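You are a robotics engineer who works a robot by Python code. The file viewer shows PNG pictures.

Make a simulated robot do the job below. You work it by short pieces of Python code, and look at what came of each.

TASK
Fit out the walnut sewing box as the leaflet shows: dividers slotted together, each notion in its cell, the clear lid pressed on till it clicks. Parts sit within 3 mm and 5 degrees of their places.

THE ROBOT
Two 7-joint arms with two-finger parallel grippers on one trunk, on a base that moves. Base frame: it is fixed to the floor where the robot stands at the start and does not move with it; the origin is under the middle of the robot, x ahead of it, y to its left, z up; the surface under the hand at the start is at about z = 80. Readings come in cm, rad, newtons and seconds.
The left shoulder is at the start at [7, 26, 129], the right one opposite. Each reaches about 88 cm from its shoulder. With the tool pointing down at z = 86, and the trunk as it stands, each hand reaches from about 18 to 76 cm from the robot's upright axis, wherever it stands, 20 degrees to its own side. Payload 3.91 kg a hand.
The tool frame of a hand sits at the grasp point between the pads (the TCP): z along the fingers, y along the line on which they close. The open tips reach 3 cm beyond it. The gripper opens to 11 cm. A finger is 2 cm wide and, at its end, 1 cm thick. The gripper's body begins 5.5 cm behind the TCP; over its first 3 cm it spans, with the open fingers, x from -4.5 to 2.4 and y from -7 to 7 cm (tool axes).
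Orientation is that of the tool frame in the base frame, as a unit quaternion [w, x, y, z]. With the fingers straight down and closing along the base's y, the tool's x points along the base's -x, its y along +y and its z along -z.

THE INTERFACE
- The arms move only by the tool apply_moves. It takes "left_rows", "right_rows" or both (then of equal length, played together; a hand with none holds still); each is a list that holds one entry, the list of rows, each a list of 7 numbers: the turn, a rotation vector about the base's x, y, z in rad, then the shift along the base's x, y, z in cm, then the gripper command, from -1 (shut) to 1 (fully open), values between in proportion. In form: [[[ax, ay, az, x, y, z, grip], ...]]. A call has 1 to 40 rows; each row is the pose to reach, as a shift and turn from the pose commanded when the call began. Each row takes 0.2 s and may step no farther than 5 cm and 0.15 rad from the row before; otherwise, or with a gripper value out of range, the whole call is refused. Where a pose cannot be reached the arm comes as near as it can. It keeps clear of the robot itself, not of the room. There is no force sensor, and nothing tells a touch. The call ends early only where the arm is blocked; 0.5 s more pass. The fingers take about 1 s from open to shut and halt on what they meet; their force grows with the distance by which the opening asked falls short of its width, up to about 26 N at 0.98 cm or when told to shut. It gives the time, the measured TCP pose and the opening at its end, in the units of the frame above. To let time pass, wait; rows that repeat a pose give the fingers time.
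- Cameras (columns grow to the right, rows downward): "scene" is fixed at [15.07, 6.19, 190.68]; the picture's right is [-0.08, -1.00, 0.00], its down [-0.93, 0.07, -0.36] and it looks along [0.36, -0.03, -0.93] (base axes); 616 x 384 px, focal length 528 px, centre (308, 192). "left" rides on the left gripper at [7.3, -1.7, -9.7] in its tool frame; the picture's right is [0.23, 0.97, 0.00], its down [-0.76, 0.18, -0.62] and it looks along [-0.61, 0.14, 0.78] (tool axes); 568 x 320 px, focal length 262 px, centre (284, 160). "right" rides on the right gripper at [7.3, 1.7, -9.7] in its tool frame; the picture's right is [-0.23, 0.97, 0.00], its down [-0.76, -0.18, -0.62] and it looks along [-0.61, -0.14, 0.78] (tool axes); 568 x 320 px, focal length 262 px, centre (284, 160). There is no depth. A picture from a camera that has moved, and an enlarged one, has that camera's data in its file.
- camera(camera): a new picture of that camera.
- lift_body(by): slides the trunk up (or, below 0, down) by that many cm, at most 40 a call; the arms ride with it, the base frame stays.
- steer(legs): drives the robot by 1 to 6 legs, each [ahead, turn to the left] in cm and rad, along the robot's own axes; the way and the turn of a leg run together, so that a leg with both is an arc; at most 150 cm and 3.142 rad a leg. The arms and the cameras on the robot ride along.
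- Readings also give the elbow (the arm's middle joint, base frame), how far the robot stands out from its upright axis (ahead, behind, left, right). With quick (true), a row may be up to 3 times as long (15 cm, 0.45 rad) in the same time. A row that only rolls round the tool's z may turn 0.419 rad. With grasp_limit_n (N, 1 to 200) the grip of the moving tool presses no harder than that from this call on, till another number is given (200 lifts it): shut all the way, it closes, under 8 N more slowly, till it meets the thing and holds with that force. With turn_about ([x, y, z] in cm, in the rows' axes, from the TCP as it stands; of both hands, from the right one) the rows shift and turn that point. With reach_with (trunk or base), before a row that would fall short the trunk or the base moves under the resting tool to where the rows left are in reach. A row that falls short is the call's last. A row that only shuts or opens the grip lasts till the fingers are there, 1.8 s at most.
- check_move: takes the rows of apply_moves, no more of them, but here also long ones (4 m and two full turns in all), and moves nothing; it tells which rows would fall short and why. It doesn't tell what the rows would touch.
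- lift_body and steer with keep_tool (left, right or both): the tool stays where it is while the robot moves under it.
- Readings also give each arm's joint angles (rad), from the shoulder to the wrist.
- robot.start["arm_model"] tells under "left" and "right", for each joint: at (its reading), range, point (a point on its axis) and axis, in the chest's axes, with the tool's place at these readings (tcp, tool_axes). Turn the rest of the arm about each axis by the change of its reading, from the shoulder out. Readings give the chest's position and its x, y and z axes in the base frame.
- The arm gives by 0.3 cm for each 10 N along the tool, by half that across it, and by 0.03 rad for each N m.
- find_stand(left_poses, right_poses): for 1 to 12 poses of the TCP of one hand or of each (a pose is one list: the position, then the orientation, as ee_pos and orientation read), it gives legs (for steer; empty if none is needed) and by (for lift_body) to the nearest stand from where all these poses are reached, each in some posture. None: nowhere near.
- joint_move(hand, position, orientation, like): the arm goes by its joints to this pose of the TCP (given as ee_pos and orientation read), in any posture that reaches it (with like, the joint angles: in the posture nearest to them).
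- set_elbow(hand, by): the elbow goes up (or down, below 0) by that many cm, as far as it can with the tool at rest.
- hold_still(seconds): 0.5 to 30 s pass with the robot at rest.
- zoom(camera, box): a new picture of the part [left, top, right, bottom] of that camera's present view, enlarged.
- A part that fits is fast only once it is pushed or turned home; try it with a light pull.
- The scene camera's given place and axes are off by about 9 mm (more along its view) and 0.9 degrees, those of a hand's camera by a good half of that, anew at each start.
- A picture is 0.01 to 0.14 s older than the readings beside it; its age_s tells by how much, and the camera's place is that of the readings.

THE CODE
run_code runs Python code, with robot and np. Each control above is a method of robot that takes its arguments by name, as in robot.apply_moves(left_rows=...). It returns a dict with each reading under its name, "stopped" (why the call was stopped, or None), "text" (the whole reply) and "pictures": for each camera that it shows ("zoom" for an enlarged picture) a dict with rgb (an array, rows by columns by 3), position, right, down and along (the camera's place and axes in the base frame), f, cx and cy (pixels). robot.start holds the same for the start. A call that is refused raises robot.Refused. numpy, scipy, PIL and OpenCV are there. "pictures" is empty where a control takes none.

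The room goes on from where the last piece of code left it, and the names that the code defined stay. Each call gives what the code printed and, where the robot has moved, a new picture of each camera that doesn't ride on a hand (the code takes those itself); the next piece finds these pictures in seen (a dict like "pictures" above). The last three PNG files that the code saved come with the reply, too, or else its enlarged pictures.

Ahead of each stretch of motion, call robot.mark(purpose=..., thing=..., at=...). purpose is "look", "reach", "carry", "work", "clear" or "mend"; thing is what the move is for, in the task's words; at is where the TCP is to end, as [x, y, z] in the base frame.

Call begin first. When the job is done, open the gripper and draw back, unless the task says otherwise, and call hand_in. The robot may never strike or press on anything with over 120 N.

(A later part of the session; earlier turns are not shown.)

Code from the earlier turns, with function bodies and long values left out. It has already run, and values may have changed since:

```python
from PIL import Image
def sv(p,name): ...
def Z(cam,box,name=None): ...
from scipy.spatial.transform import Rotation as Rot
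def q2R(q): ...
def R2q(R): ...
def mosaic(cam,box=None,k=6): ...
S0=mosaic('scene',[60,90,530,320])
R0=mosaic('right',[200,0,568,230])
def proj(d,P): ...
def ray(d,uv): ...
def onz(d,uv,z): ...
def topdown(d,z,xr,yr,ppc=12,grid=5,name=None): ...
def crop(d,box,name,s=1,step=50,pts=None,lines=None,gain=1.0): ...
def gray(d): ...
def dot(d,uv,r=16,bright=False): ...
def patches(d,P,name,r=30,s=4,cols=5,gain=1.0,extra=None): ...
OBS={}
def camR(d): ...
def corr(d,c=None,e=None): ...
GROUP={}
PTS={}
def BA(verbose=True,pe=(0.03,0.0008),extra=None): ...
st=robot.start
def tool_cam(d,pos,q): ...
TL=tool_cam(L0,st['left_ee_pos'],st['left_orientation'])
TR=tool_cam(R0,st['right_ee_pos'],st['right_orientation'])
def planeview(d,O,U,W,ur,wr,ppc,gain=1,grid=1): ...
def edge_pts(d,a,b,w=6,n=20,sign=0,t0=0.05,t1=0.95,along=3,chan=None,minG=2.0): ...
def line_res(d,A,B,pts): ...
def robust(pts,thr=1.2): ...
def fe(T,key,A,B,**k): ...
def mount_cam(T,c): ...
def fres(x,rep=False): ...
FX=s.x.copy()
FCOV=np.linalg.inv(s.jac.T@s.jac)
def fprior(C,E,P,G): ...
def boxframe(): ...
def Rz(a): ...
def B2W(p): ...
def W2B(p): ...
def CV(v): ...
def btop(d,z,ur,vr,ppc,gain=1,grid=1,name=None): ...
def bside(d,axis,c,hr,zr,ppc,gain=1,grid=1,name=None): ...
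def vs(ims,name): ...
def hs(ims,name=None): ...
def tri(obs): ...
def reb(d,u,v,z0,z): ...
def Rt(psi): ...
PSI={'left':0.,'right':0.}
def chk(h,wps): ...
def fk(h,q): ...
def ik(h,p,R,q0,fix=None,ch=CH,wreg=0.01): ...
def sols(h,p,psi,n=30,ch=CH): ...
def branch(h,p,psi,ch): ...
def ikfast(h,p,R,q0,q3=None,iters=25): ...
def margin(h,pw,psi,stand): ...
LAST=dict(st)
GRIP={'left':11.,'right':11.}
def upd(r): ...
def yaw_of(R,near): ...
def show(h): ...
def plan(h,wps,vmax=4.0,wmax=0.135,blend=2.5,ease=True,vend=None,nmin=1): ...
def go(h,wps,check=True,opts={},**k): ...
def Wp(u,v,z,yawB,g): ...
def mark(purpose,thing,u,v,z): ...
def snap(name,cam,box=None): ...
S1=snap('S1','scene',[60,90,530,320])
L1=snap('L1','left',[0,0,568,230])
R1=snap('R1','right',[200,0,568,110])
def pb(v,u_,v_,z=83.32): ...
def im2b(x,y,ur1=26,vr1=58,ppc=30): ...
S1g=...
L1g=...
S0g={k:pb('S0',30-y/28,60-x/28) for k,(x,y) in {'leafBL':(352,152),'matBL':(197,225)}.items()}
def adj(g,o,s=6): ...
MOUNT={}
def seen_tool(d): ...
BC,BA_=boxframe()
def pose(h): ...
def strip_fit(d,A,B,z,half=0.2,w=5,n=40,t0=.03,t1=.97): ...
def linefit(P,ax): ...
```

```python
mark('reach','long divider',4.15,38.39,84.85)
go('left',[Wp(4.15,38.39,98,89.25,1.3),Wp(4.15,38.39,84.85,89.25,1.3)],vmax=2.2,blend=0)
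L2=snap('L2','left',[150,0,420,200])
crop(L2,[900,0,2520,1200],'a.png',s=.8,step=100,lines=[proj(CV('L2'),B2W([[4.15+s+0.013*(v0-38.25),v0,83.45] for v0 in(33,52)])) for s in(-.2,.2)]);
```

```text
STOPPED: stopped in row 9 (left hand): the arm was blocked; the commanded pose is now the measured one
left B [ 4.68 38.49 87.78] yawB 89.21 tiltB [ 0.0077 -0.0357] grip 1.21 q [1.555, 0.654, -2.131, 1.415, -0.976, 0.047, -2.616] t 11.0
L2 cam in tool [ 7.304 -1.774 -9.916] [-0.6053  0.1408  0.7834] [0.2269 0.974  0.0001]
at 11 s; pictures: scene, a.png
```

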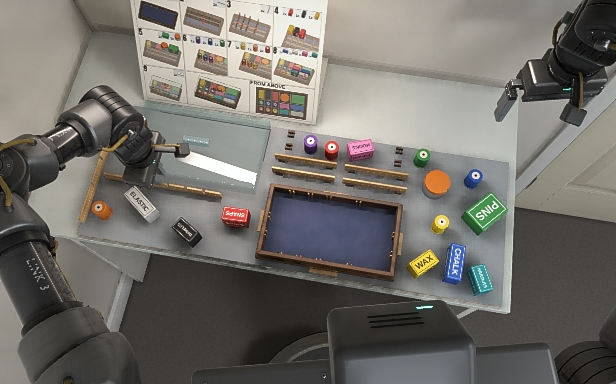

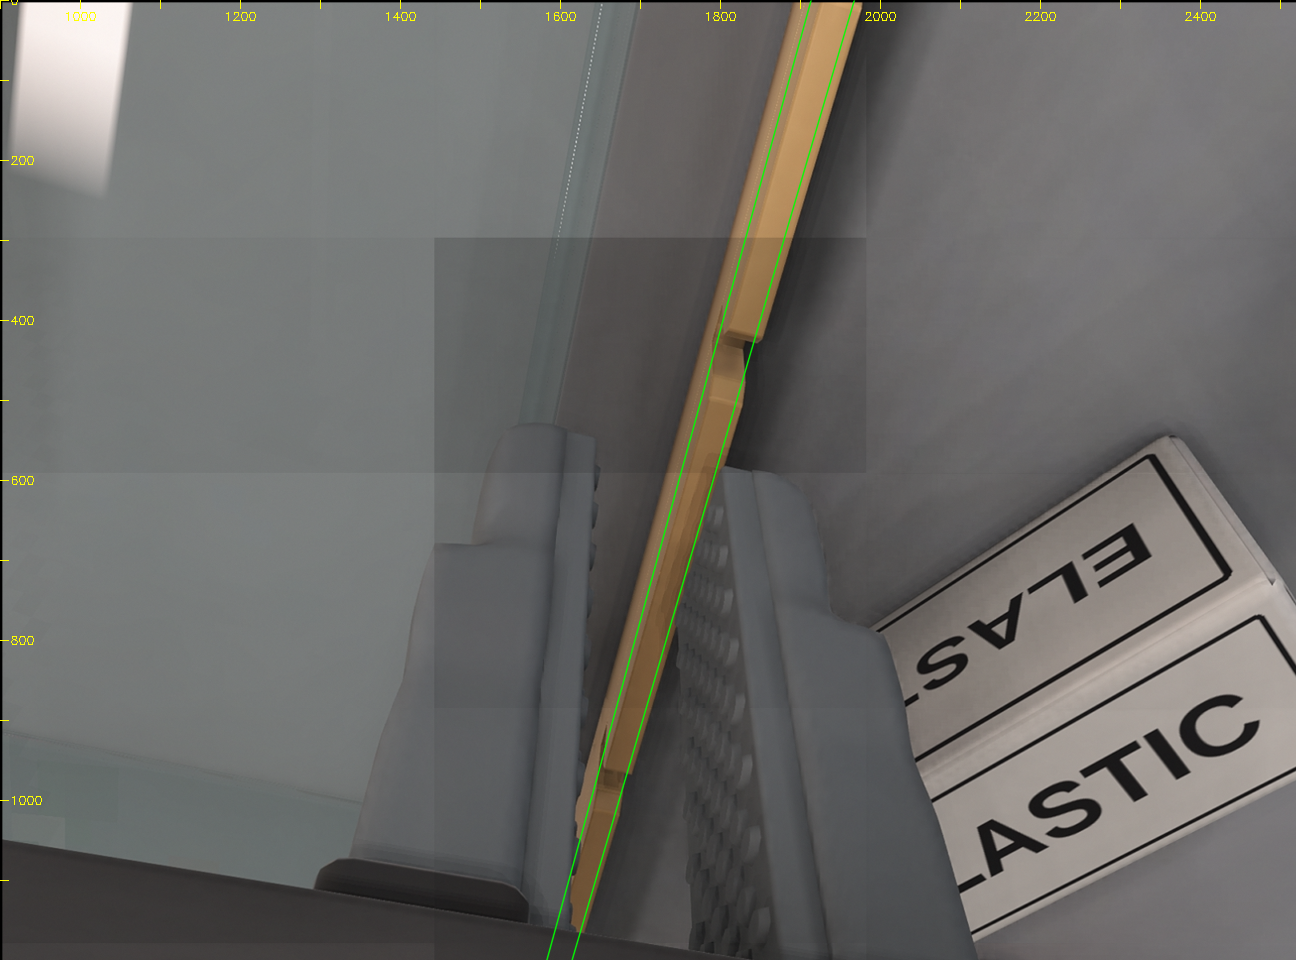

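```python
S2=snap('S2','scene',[60,90,330,250]);L2=snap('L2','left',[0,0,568,230])
print(LAST)
btop(CV('S2'),83.32,(-10,26),(12,58),30,gain=1.1,grid=2,name='a.png')
crop(L2,[0,0,3408,1400],'b.png',s=.45,step=100);
btop(CV('L2'),85.5,(-4,26),(28,54),40,gain=1.1,grid=2,name='c.png');
```

```text
L2 cam in tool [ 7.304 -1.774 -9.916] [-0.6053  0.1408  0.7834] [0.2269 0.974  0.0001]
{'stopped': 'stopped in row 9 (left hand): the arm was blocked; the commanded pose is now the measured one', 'text': 'time_s: 0.0\nleft_ee_pos: [36.71, 12.25, 115.46]\nleft_orientation: [0.0, -0.001, 1.0, 0.0]\nleft_grip_width: 11.0\nleft_joint angles: [2.005, 0.349, -1.562, 2.344, -1.388, 0.4, -2.676]\nleft_elbow: [40.09, 35.95, 144.64]\nright_ee_pos: [51.45, -34.67, 115.04]\nright_orientation: [-0.001, 0.0, 1.0, 0.0]\nright_grip_width: 11.0\nright_joint angles: [2.1, 0.759, -1.979, 1.791, -1.459, 0.36, 2.543]\nright_elbow: [32.8, -49.99, 142.9]\ntrunk travel left (down, up): [-80.0, 14.0]\nrobot x, y, heading: [-0.06, -0.09, 0.002]\nstands out: [56.7, 28.4, 42.6, 58.0]\nchest position: [0.07, 0.0, 128.95]\nchest axes: [[1.0, 0.0, -0.0002], [0.0, 1.0, 0.0001], [0.0002, -0.0001, 1.0]]', 'time_s': 11.0, 'left_ee_pos': [60.99, 35.93, 87.97], 'left_orientation': [0.015, -0.609, 0.793, -0.013], 'left_grip_width': 1.21, 'left_joint angles': [1.555, 0.654, -2.131, 1.415, -0.976, 0.047, -2.616], 'left_elbow': [42.98, 46.92, 126.63], 'right_ee_pos': [55.65, -34.63, 115.1], 'right_orientation': [-0.001, 0.001, 1.0, 0.001], 'right_grip_width': 11.0, 'right_joint angles': [2.096, 0.759, -1.979, 1.792, -1.459, 0.358, 2.546], 'right_elbow': [37.3, -50.17, 142.69], 'trunk travel left (down, up)': [-80.1, 13.9], 'robot x, y, heading': [4.55, 0.34, -0.003], 'stands out': [62.3, 28.4, 55.2, 58.0], 'chest position':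 [4.46, -0.04, 129.09], 'chest axes': [[1.0, -0.0011, 0.0004], [0.0011, 1.0, 0.0005], [-0.0004, -0.0005, 1.0]], 'pictures': {'scene': {'position': array([ 15.07,   6.19, 190.68]), 'right': array([-0.0777, -0.997 ,  0.    ]), 'down': array([-0.9311,  0.0725, -0.3576]), 'along': array([ 0.3565, -0.0278, -0.9339]), 'f': 527.5, 'cx': 308.0, 'cy': 192.0, 'age_s': 0.099, 'rgb': array([[[150, 143, 135],
        [151, 144, 135],
        [150, 144, 135],
        ...,
        [114, 113, 108],
        [ 88,  86,  81],
        [ 61,  57,  54]],

       [[150, 143, 134],
        [150, 144, 135],
        [150, 143, 134],
        ...,
        [100,  98,  92],
        [ 69,  66,  62],
        [ 51,  48,  45]],

       [[151, 144, 135],
        [152, 146, 137],
        [152, 145, 136],
        ...,
        [ 83,  80,  75],
        [ 58,  55,  51],
        [ 48,  45,  42]],

       ...,

       [[149, 147, 140],
        [147, 144, 137],
        [146, 143, 136],
        ...,
        [ 28,  27,  25],
        [ 29,  28,  26],
        [ 32,  31,  29]],

       [[147, 144, 137],
        [145, 142, 135],
        [147, 144, 137],
        ...,
        [ 28,  27,  25],
        [ 29,  28,  26],
        [ 31,  30,  28]],

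       [[148, 144, 136],
        [147, 143, 136],
        [147, 143, 136],
        ...,
        [ 27,  27,  25],
        [ 28,  27,  25],
        [ 30,  29,  28]]], shape=(384, 616, 3), dtype=uint8)}, 'right': {'position': array([ 44.01, -32.95, 124.91]), 'right': array([0.229 , 0.9734, 0.0008]), 'down': array([ 0.7616, -0.1796,  0.6227]), 'along': array([ 0.6063, -0.142 , -0.7824]), 'f': 261.9, 'cx': 284.0, 'cy': 160.0, 'age_s': 0.083, 'rgb': array([[[ 69,  64,  62],
        [ 69,  64,  62],
        [ 68,  63,  62],
        ...,
        [133, 127, 122],
        [134, 128, 124],
        [134, 127, 125]],

       [[ 69,  64,  63],
        [ 68,  63,  61],
        [ 69,  64,  63],
        ...,
        [134, 128, 123],
        [135, 128, 124],
        [135, 128, 125]],

       [[ 68,  63,  63],
        [ 67,  62,  61],
        [ 67,  63,  61],
        ...,
        [134, 127, 123],
        [137, 129, 127],
        [136, 129, 126]],

       ...,

       [[169, 161, 150],
        [169, 161, 150],
        [170, 162, 150],
        ...,
        [ 46,  45,  44],
        [ 46,  45,  44],
        [ 46,  45,  45]],

       [[167, 159, 149],
        [168, 161, 150],
        [168, 161, 149],
        ...,
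        [ 47,  46,  46],
        [ 45,  45,  44],
        [ 46,  45,  44]],

       [[170, 161, 151],
        [168, 161, 150],
        [168, 162, 150],
        ...,
        [ 46,  44,  45],
        [ 45,  45,  44],
        [ 46,  45,  45]]], shape=(320, 568, 3), dtype=uint8)}, 'left': {'position': array([ 29.34,  10.45, 125.38]), 'right': array([-0.2287,  0.9735, -0.0005]), 'down': array([0.7626, 0.1795, 0.6215]), 'along': array([ 0.6051,  0.1417, -0.7834]), 'f': 261.9, 'cx': 284.0, 'cy': 160.0, 'age_s': 0.084, 'rgb': array([[[142, 143, 147],
        [146, 146, 149],
        [144, 144, 147],
        ...,
        [149, 144, 139],
        [150, 144, 141],
        [152, 145, 142]],

       [[148, 149, 152],
        [150, 151, 155],
        [151, 152, 155],
        ...,
        [150, 145, 141],
        [150, 145, 141],
        [151, 146, 142]],

       [[148, 148, 153],
        [150, 150, 155],
        [151, 152, 156],
        ...,
        [150, 146, 140],
        [149, 145, 139],
        [150, 146, 140]],

       ...,

       [[ 39,  38,  38],
        [ 41,  41,  41],
        [ 40,  40,  41],
        ...,
        [194, 183, 174],
        [193, 183, 174],
        [194, 184, 176]],

       [[ 39,  39,  40],
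        [ 41,  41,  42],
        [ 43,  42,  42],
        ...,
        [194, 183, 174],
        [194, 183, 175],
        [192, 181, 174]],

       [[ 40,  41,  42],
        [ 41,  42,  42],
        [ 41,  40,  40],
        ...,
        [193, 182, 174],
        [193, 182, 175],
        [193, 182, 175]]], shape=(320, 568, 3), dtype=uint8)}}, 'arm_model': {'left': {'at': [2.00503, 0.34819, -1.56155, 2.3445, -1.38806, 0.39951, -2.67611], 'range': [[-1.15192, 2.96706], [-0.40143, 2.56563], [-2.56563, 2.56563], [0.03491, 2.51327], [-1.46608, 1.46608], [-2.00713, 2.00713], [-3.00197, 3.00197]], 'point': [[6.98, 18.79, 0.01], [6.98, 26.03, 0.01], [16.66, 29.9, 4.5], [40.19, 36.03, 15.45], [33.99, 13.61, 12.76], [36.69, 12.26, 5.62], [36.69, 12.26, 0.12]], 'axis': [[0.0, -1.0, 0.0001], [-0.4209, 0.0001, 0.9071], [-0.8527, -0.3413, -0.3956], [0.4237, -0.0088, -0.9057], [-0.8235, 0.4127, -0.3893], [0.448, 0.894, 0.0002], [-0.0004, 0.0, 1.0]], 'slides': [False, False, False, False, False, False, False], 'tcp': [36.7, 12.26, -13.38], 'tool_axes': [[-1.0, -0.0009, -0.0004], [-0.0009, 1.0, 0.0], [0.0004, 0.0, -1.0]]}, 'right': {'at': [2.09876, 0.75974, -1.97973, 1.79001, -1.45997, 0.35971, 2.54312], 'range': [[-1.15192, 2.96706], [-0.40143, 2.56563], [-2.56563, 2.56563], [0.03491, 2.51327], [-1.46608, 1.46608], [-2.00713, 2.00713], [-3.00197, 3.00197]], 'point': [[6.98, -18.77, 0.01], [6.98, -26.0, 0.01], [14.09, -33.82, 4.16], [32.99, -50.0, 13.76], [49.13, -33.09, 12.44], [51.38, -34.63, 5.18], [51.37, -34.63, -0.32]], 'axis': [[0.0, -1.0, 0.0001], [0.504, -0.0001, -0.8637], [0.6262, -0.6887, 0.3655], [-0.2259, 0.2883, 0.9305], [0.7735, -0.5275, 0.3513], [0.5635, 0.8261, -0.0003], [-0.0008, 0.0002, -1.0]], 'slides': [False, False, False, False, False, False, False], 'tcp': [51.36, -34.62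, -13.82], 'tool_axes': [[-1.0, 0.0002, 0.0008], [0.0002, 1.0, 0.0002], [-0.0008, 0.0002, -1.0]]}}, 'stopped in leg 1': "the robot was blocked (the scanner: something stands in an arm's way); the commanded pose is now the measured one", "left joints allow a turn about the tool's z of": [0.524, -5.76], 'stopped in row 9 (left hand)': 'the arm was blocked; the commanded pose is now the measured one'}
at 11 s; pictures: a.png, b.png, c.png
```

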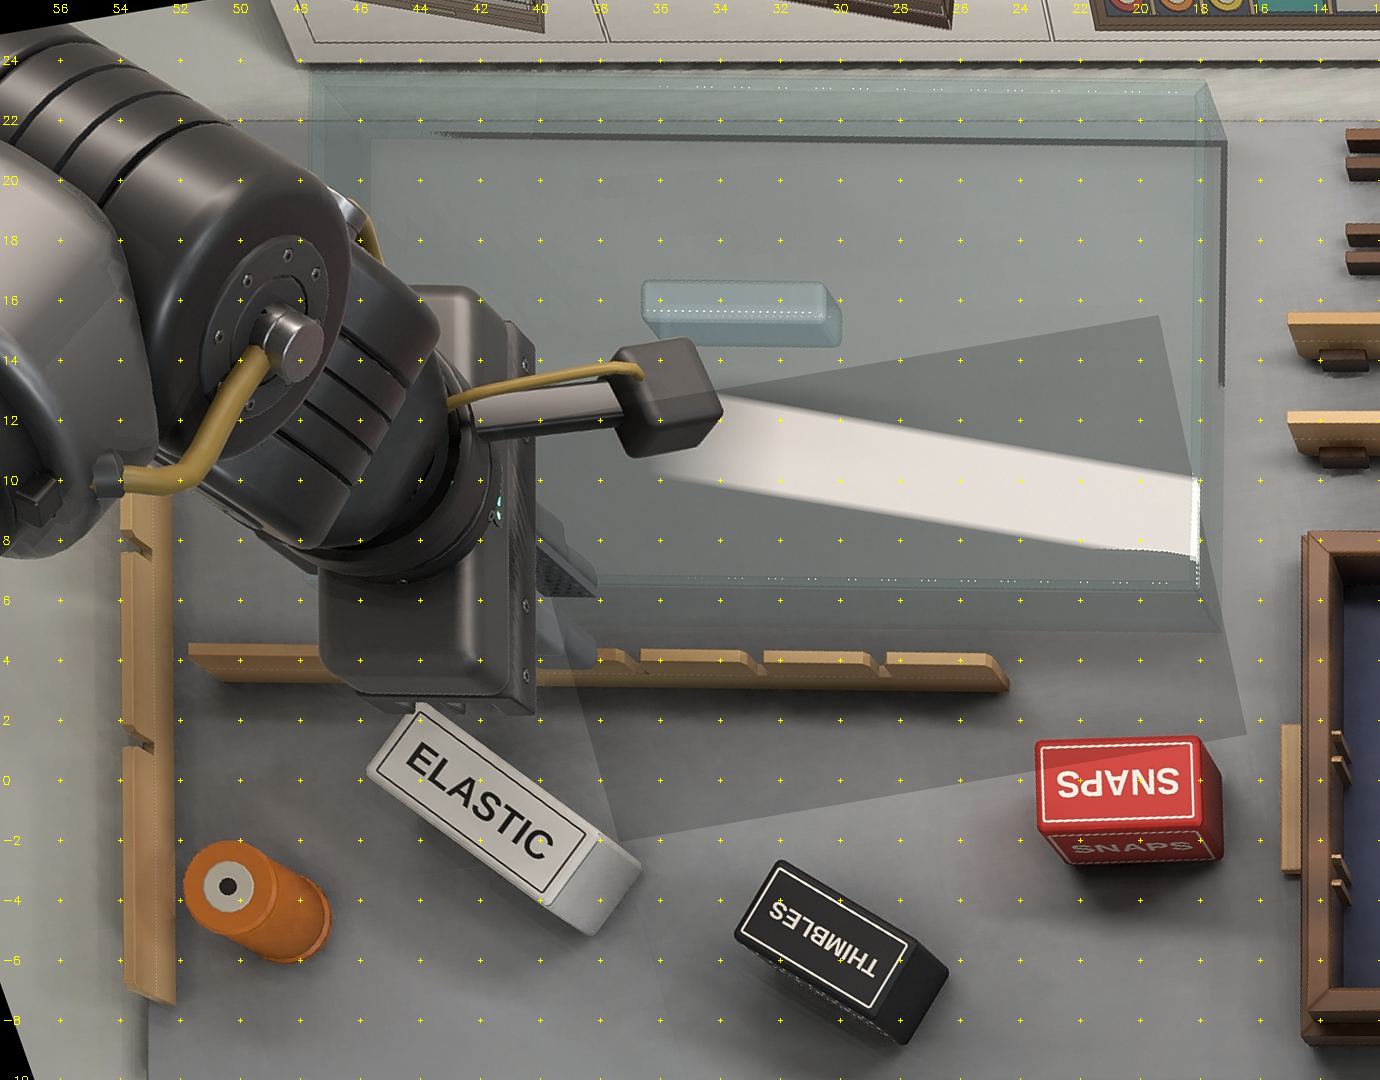

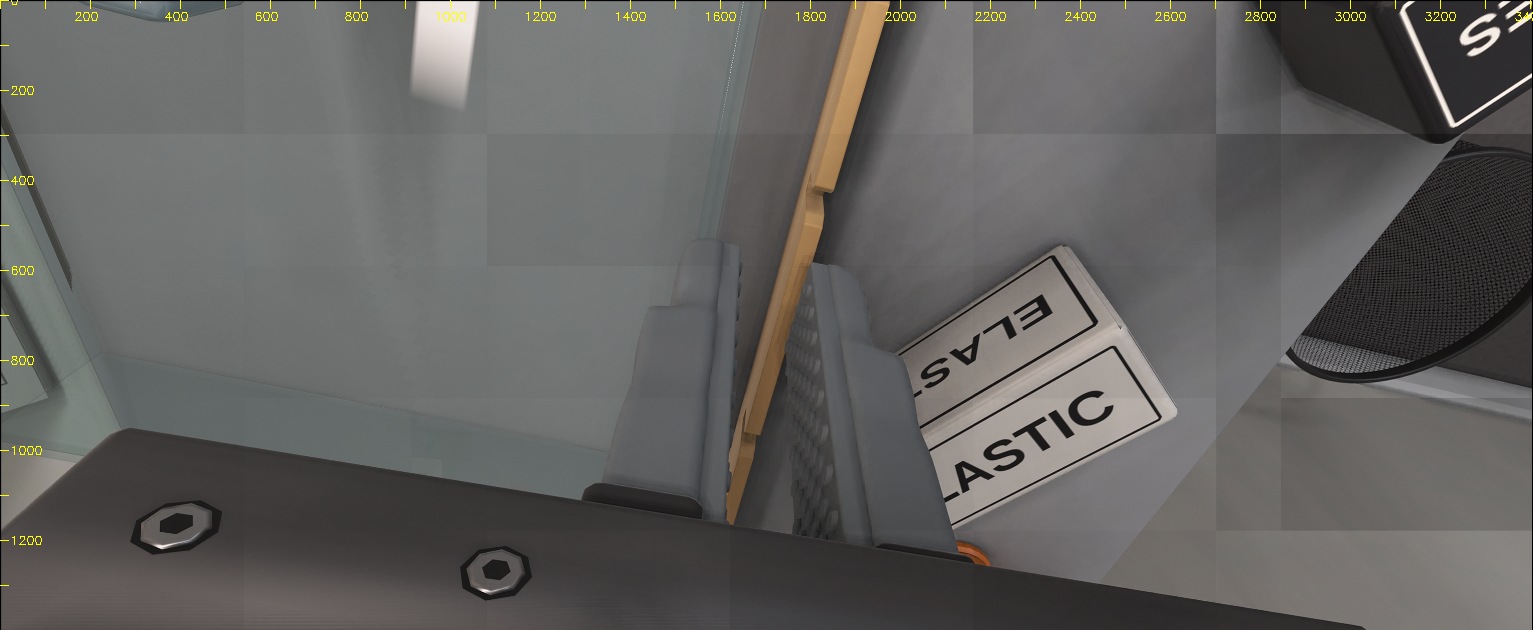

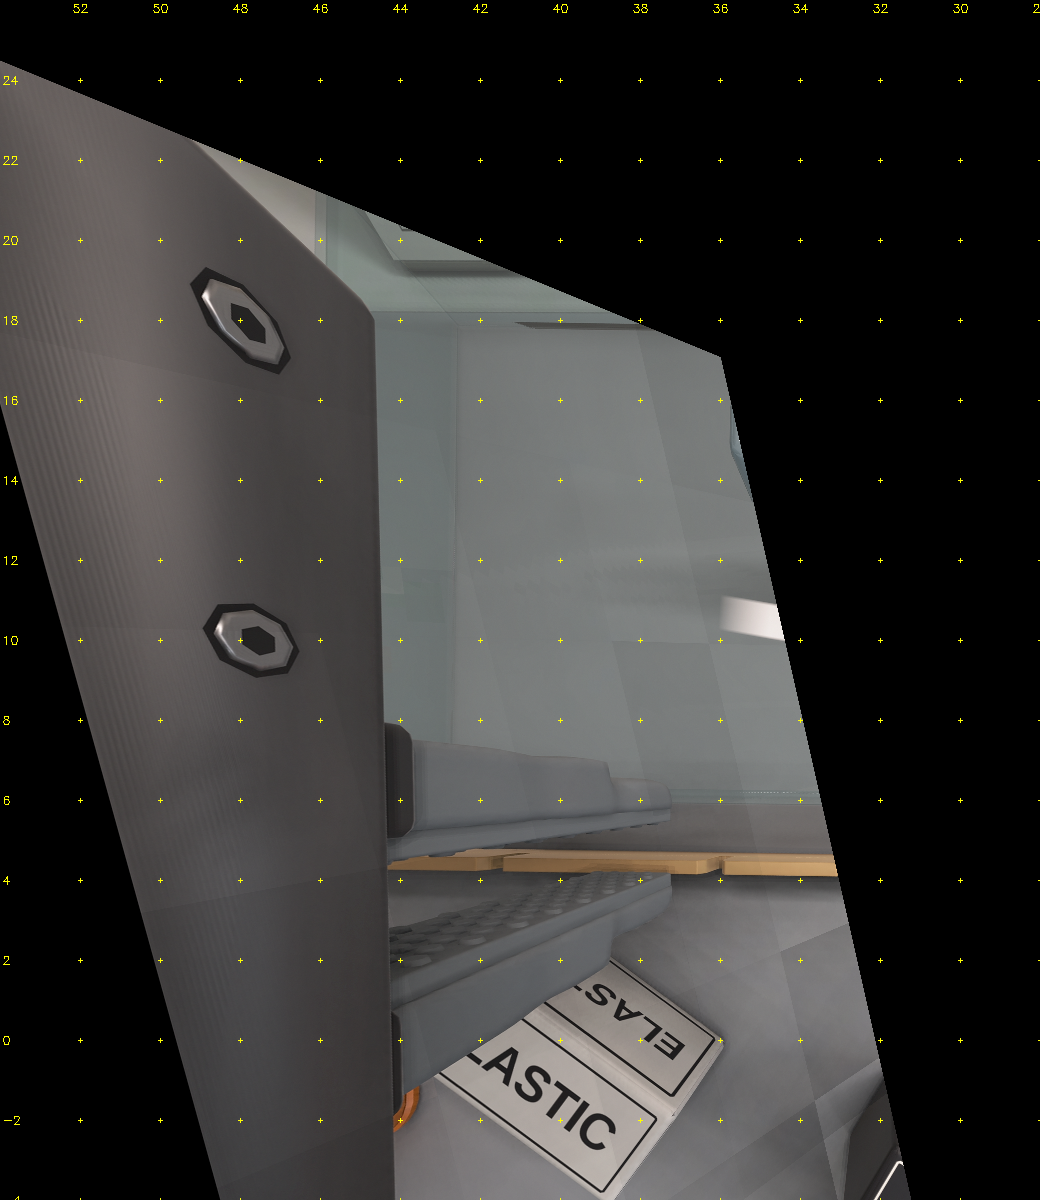

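```python
for k in('text','pictures','arm_model'): LAST.pop(k,None)
mark('mend','long divider',4.05,38.39,88.7)
go('left',[Wp(4.05,38.39,88.7,89.25,1.21)],vmax=.5,nmin=3)
S2=snap('S2','scene',[60,90,330,250]);L2=snap('L2','left',[0,0,568,230])
btop(CV('S2'),83.45,(-10,26),(12,58),30,gain=1.1,grid=2,name='a.png')
crop(L2,[900,0,2520,1200],'b.png',s=.8,step=100,lines=[proj(CV('L2'),B2W([[4.15+s+0.013*(v0-38.25),v0,83.45] for v0 in(33,52)])) for s in(-.2,.2)]);
btop(CV('L2'),84.7,(0,10),(32,46),90,gain=1.1,grid=1,name='c.png');
```

```text
left B [ 3.98 38.49 88.67] yawB 89.18 tiltB [-0.0009  0.0078] grip 1.21 q [1.574, 0.649, -2.133, 1.419, -1.021, 0.091, -2.613] t 12.5
L2 cam in tool [ 7.304 -1.774 -9.916] [-0.6053  0.1409  0.7834] [0.2268 0.974  0.0001]
at 13 s; pictures: scene, a.png, b.png, c.png
```

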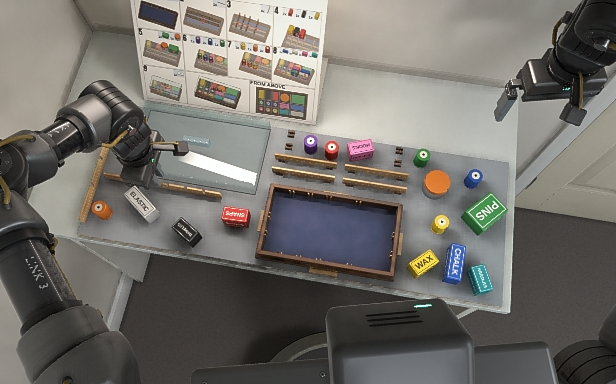

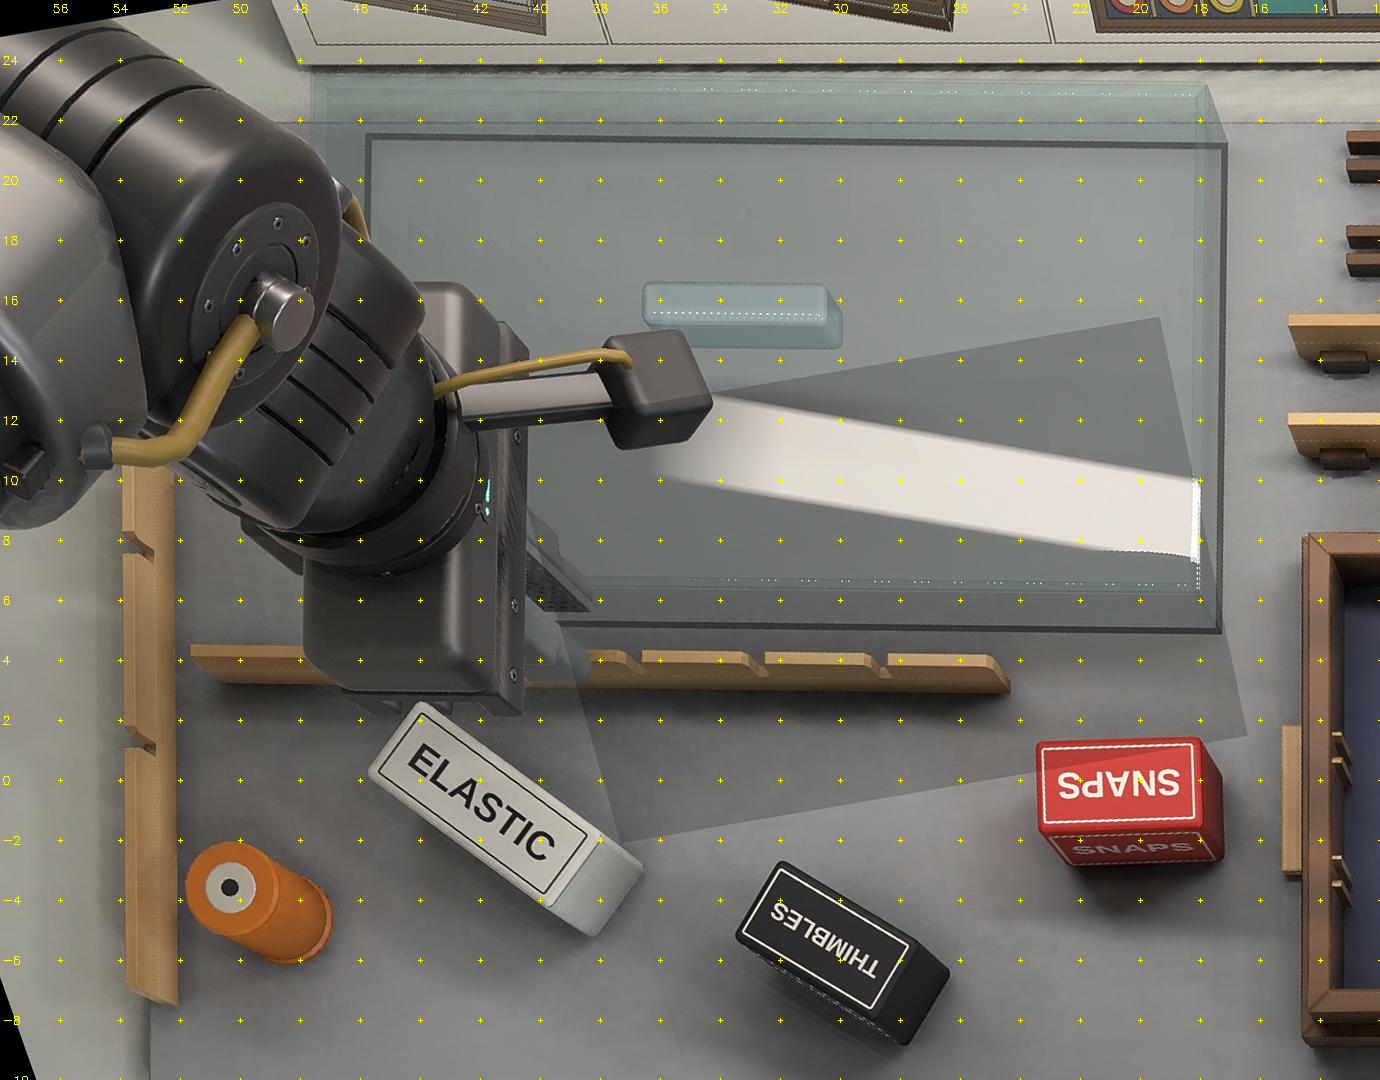

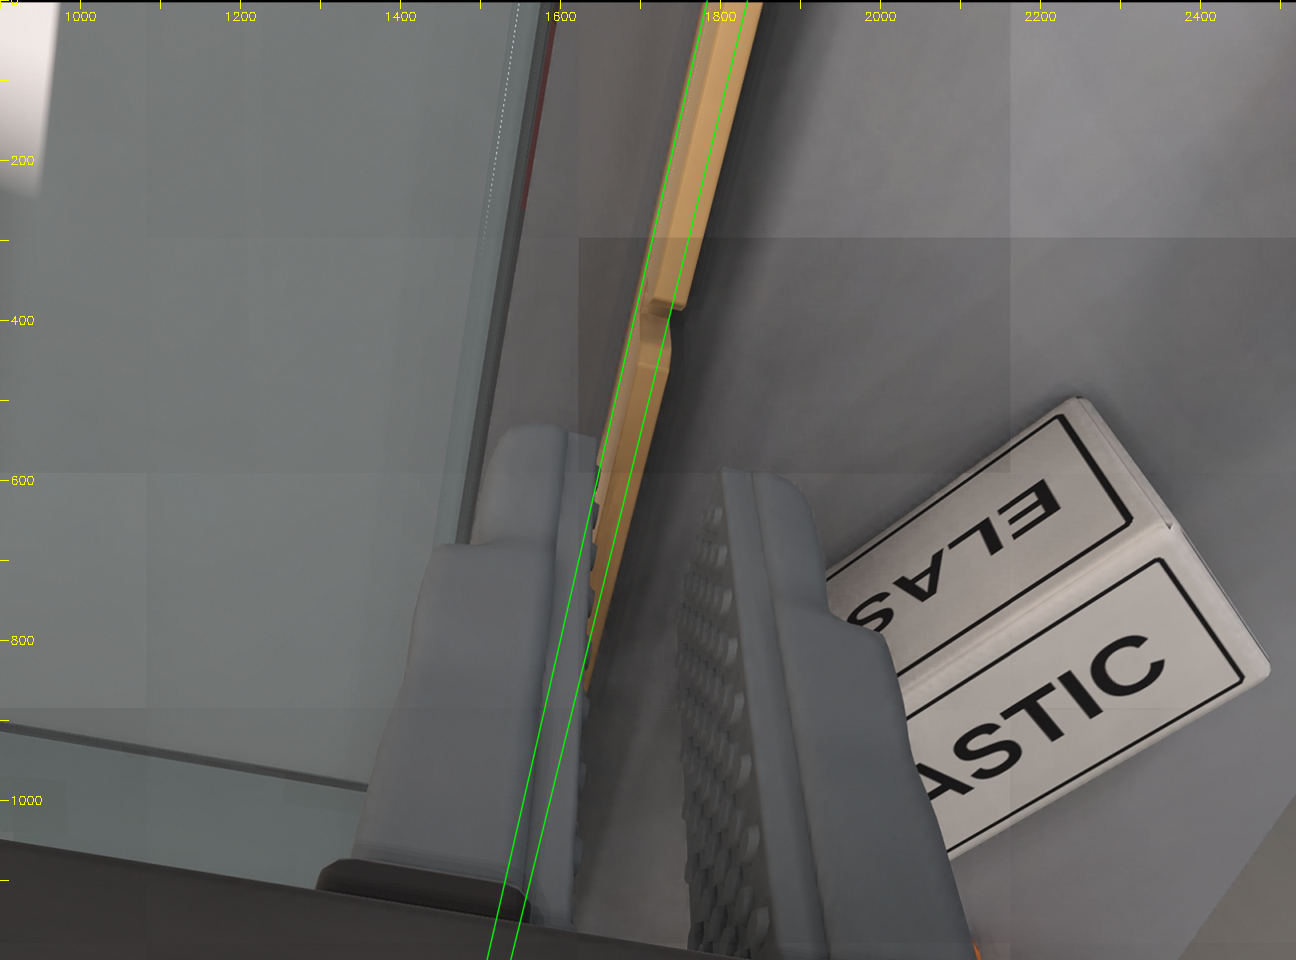

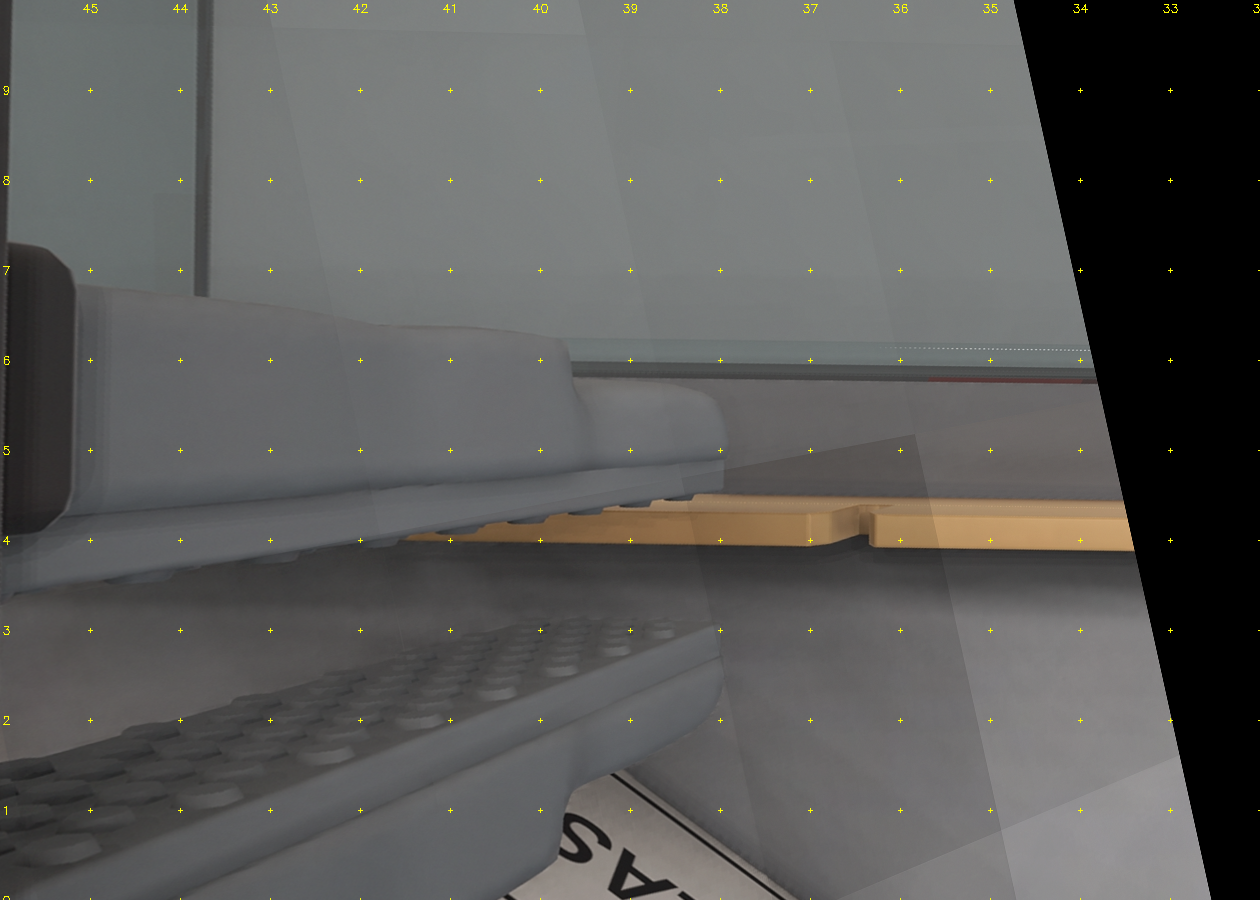

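```python
def reading(h):
    p=dict(robot.camera(camera=h)['pictures'][h]);p['cam']=h
    for k in('position','right','down','along'):p[k]=np.array(p[k])
    pc,Rc=seen_tool(corr(p));pe=np.array(LAST[h+'_ee_pos'])
    return pc,Rc,pe
EST={}
for h in('left','right'):
    pc,Rc,pe=reading(h);EST[h]=[(pc+pe)/2,Rc,0.06**2]
    print(h,W2B(pc),W2B(pe))
EST['left'][0]=B2W([4.11,38.40,W2B(EST['left'][0])[2]]);EST['left'][2]=.02**2
def pose(h): return EST[h][0].copy(),EST[h][1].copy()
def after(h,row,stopped=False):
    p,R,var=EST[h];pc,Rc,pe=reading(h);m=(pc+pe)/2
    dist=np.linalg.norm(row[3:6])+15*np.linalg.norm(row[:3])
    p=p+np.array(row[3:6]);var+=min(.08,.004*dist+.005)**2
    print('  reading-dead reckoning: cam',np.round((pc-p)@Rz(BA_),2),'ee',np.round((pe-p)@Rz(BA_),2),'rot',np.round(Rot.from_matrix(Rc@(Rot.from_rotvec(row[:3]).as_matrix()@R).T).as_rotvec()@Rz(BA_),4))
    if stopped or np.linalg.norm(m-p)>.35: var=1.
    K=var/(var+.07**2);EST[h]=[p+K*(m-p),Rc,var*(1-K)]
def go(h,wps,check=True,opts={},**k):
    rows=plan(h,wps,**k)
    assert len(rows)<=40,len(rows)
    if check:
        c=robot.check_move(**{h+'_rows':[rows]})
        if 'fall short' in c['text']: print(c['text']); raise RuntimeError('short')
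    r=upd(robot.apply_moves(**{h+'_rows':[rows]},**opts)); PSI[h]=wps[-1][1];GRIP[h]=wps[-1][2]
    if 'short' in r['text']: print(r['text'])
    after(h,rows[-1],bool(r.get('stopped')));show(h)
    if r.get('stopped'): raise RuntimeError(r['stopped'])
    return r
def grip(h,w,limit=None,n=1):
    o={} if limit is None else {'grasp_limit_n':limit}
    r=upd(robot.apply_moves(**{h+'_rows':[[[0,0,0,0,0,0,float(np.clip(w/11*2-1,-1,1))]]*n]},**o));GRIP[h]=w;print(h,'opening',r[h+'_grip_width']);return r
mark('reach','long divider',4.05,38.39,85.2)
go('left',[Wp(4.04,38.39,87.2,89.25,1.21)],vmax=.6,nmin=3)
L2=snap('L2','left',[150,0,420,200])
btop(CV('L2'),84.4,(0,10),(32,46),90,gain=1.1,grid=1,name='c.png');
```

```text
left [ 3.97788356 38.4948889  88.67128546] [ 4.16012792 38.52584685 88.89      ]
right [ 17.26999785 -31.22448084 115.00857256] [ 17.16784912 -31.19170108 115.1       ]
  reading-dead reckoning: cam [ 0.03  0.07 -0.02] ee [0.06 0.05 0.06] rot [ 0.0016  0.0004 -0.0004]
left B [ 4.04 38.4  87.2 ] yawB 89.23 tiltB [0.0016 0.0004] grip 1.21 q [1.543, 0.646, -2.136, 1.403, -0.991, 0.072, -2.62] t 13.8
L2 cam in tool [ 7.238 -1.799 -9.89 ] [-0.6053  0.1409  0.7834] [0.2268 0.9739 0.0001]
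at 14 s; pictures: scene, c.png
```

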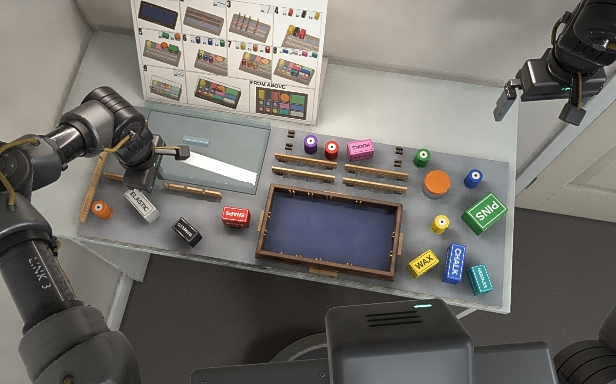

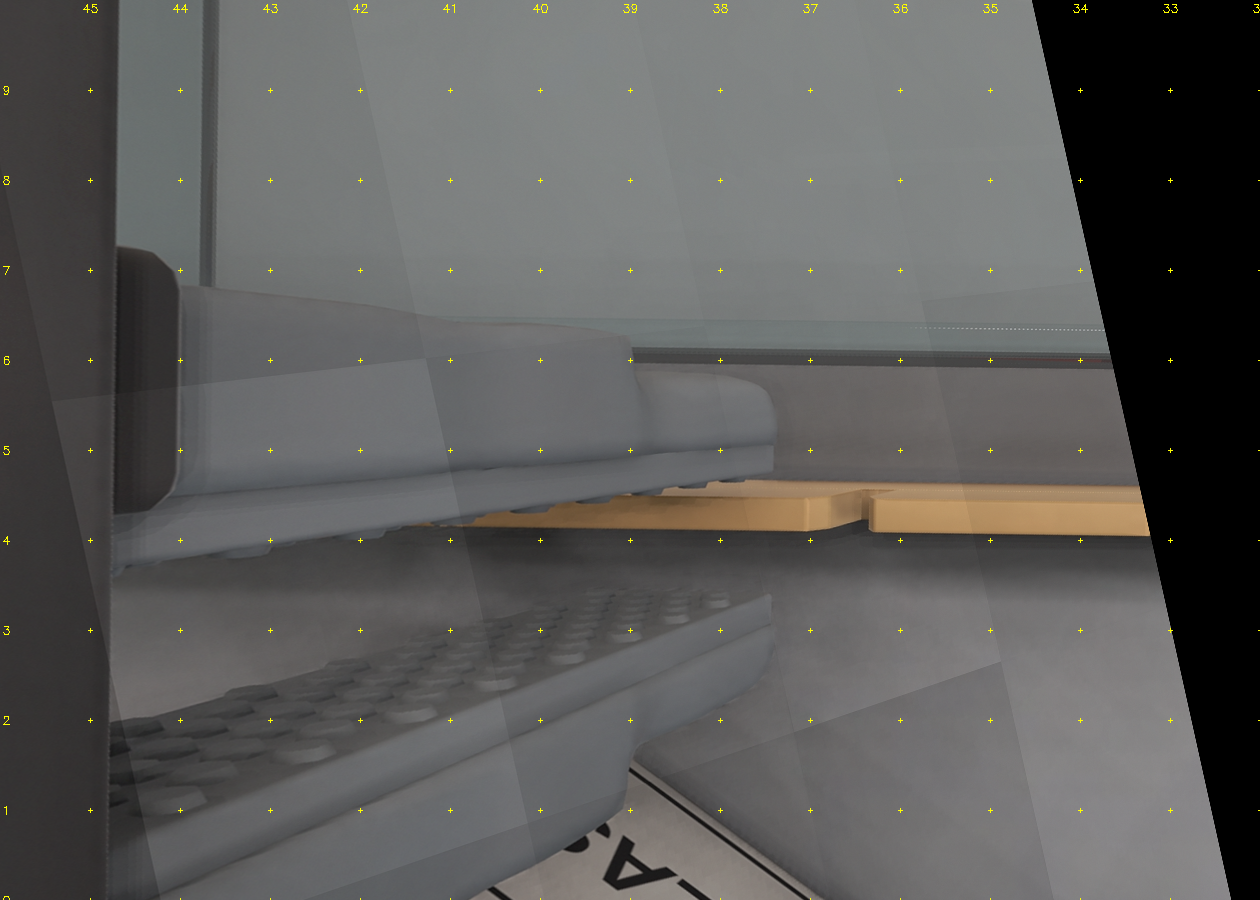

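```python
go('left',[Wp(4.13,38.39,85.2,89.25,1.21)],vmax=.7,nmin=3)
grip('left',0,limit=200)
def toolview(d):
    pm,Rm=MOUNT[d['cam']];return dict(rgb=d['rgb'],f=d['f'],cx=d['cx'],cy=d['cy'],cam=d['cam'],position=pm,right=Rm[:,0],down=Rm[:,1],along=Rm[:,2])
L3=snap('L3','left',[150,0,420,200])
crop(L3,[900,0,2520,1200],'b.png',s=.8,step=100)
Image.fromarray(planeview(toolview(L3),[0,0,1.75],[1,0,0],[0,1,0],(-4,7),(-2,2),110)).save('c.png')
```

```text
reading-dead reckoning: cam [-0.16  0.17 -0.08] ee [-0.07  0.17  0.13] rot [-0.0006  0.0013 -0.0009]
left B [ 4.12 38.41 85.2 ] yawB 89.20 tiltB [-0.0006  0.0013] grip 1.21 q [1.501, 0.628, -2.142, 1.358, -0.958, 0.068, -2.637] t 15.0
left opening 0.29
L3 cam in tool [ 7.136 -1.695 -9.765] [-0.6047  0.1429  0.7834] [0.2313 0.9729 0.0008]
at 16 s; pictures: scene, b.png, c.png
```

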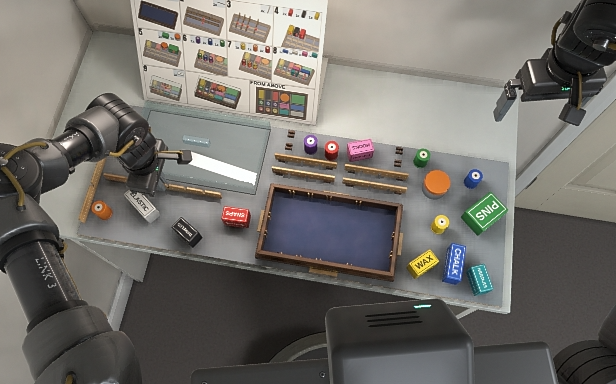

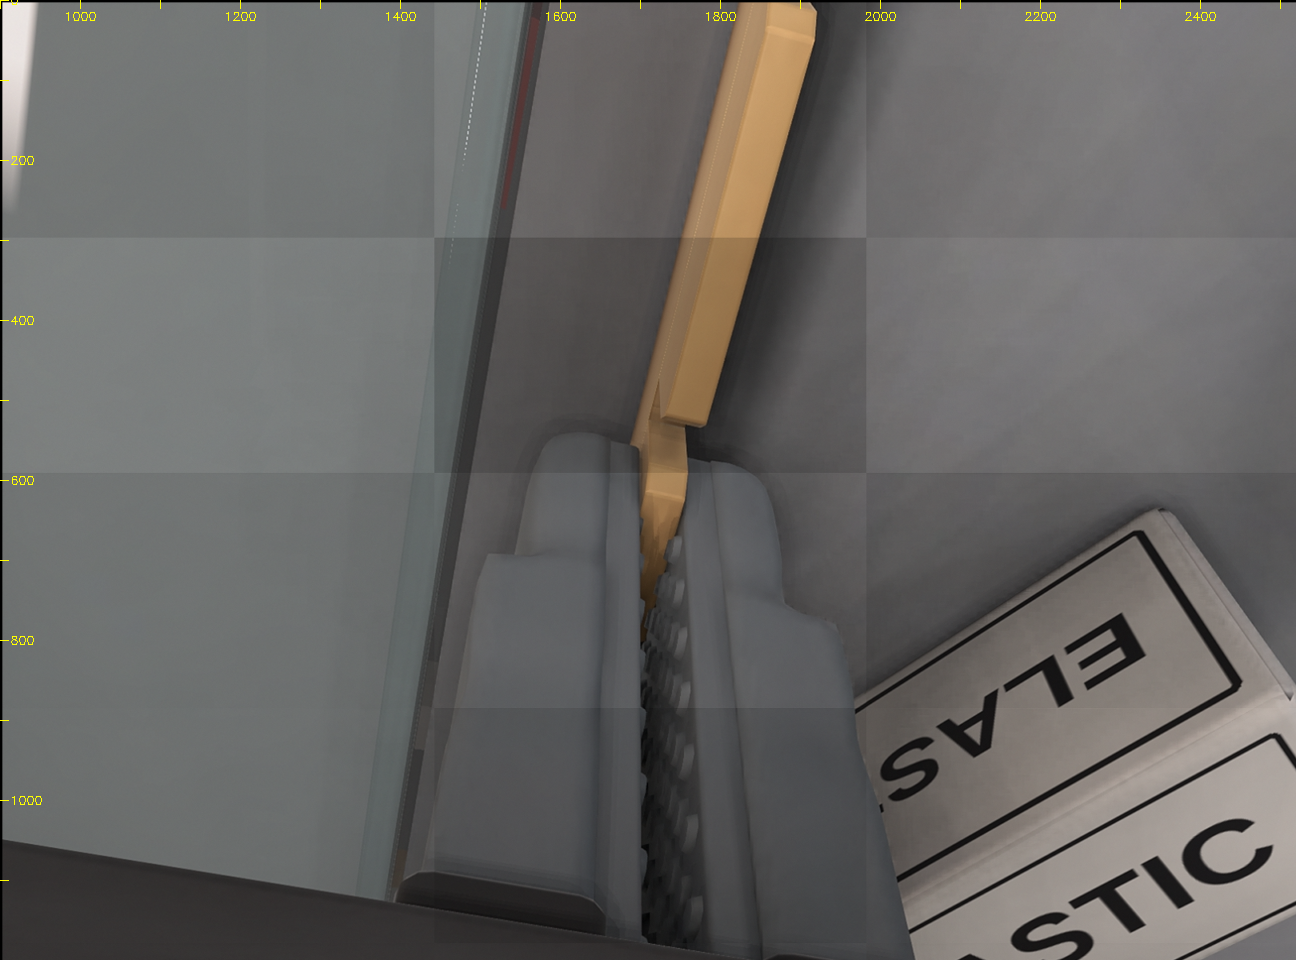

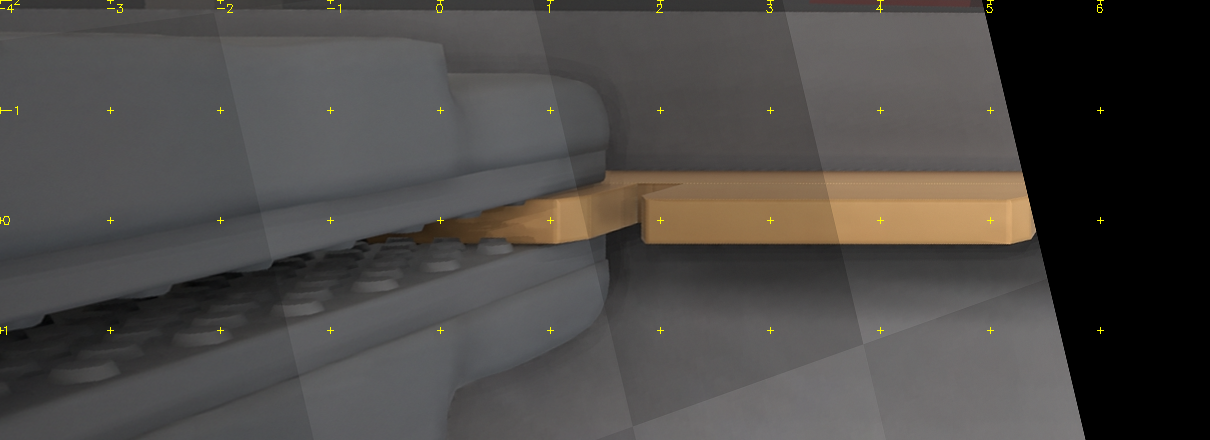

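```python
mark('carry','long divider',0.87,-0.07,85.9)
go('left',[Wp(4.13,38.39,93.5,89.25,0),Wp(3.5,33,94.5,110,0),Wp(0.87,-0.07,94,270,0),Wp(0.87,-0.07,89.6,270,0)],vmax=3,blend=2)
S3=snap('S3','scene',[240,160,420,290]);L3=snap('L3','left',[0,0,568,200])
btop(CV('S3'),84.13,(-9,9),(-15,15),46,gain=1.3,name='a.png')
crop(L3,[0,0,3408,1200],'b.png',s=.45,step=100,gain=1.3)
btop(CV('L3'),84.13,(-9,9),(-6,9),60,gain=1.3,name='c.png');
```

```text
reading-dead reckoning: cam [-0.04 -0.01 -0.07] ee [-0.04  0.19  0.14] rot [-0.0032  0.0025  0.0016]
left B [ 0.85 -0.01 89.62] yawB 270.09 tiltB [-0.0032  0.0025] grip 0.29 q [1.478, -0.044, -1.937, 1.644, -1.215, -0.115, 1.436] t 22.1
L3 cam in tool [ 7.244 -1.793 -9.827] [-0.6053  0.1409  0.7835] [0.2268 0.9739 0.0001]
at 22 s; pictures: scene, a.png, b.png, c.png
```

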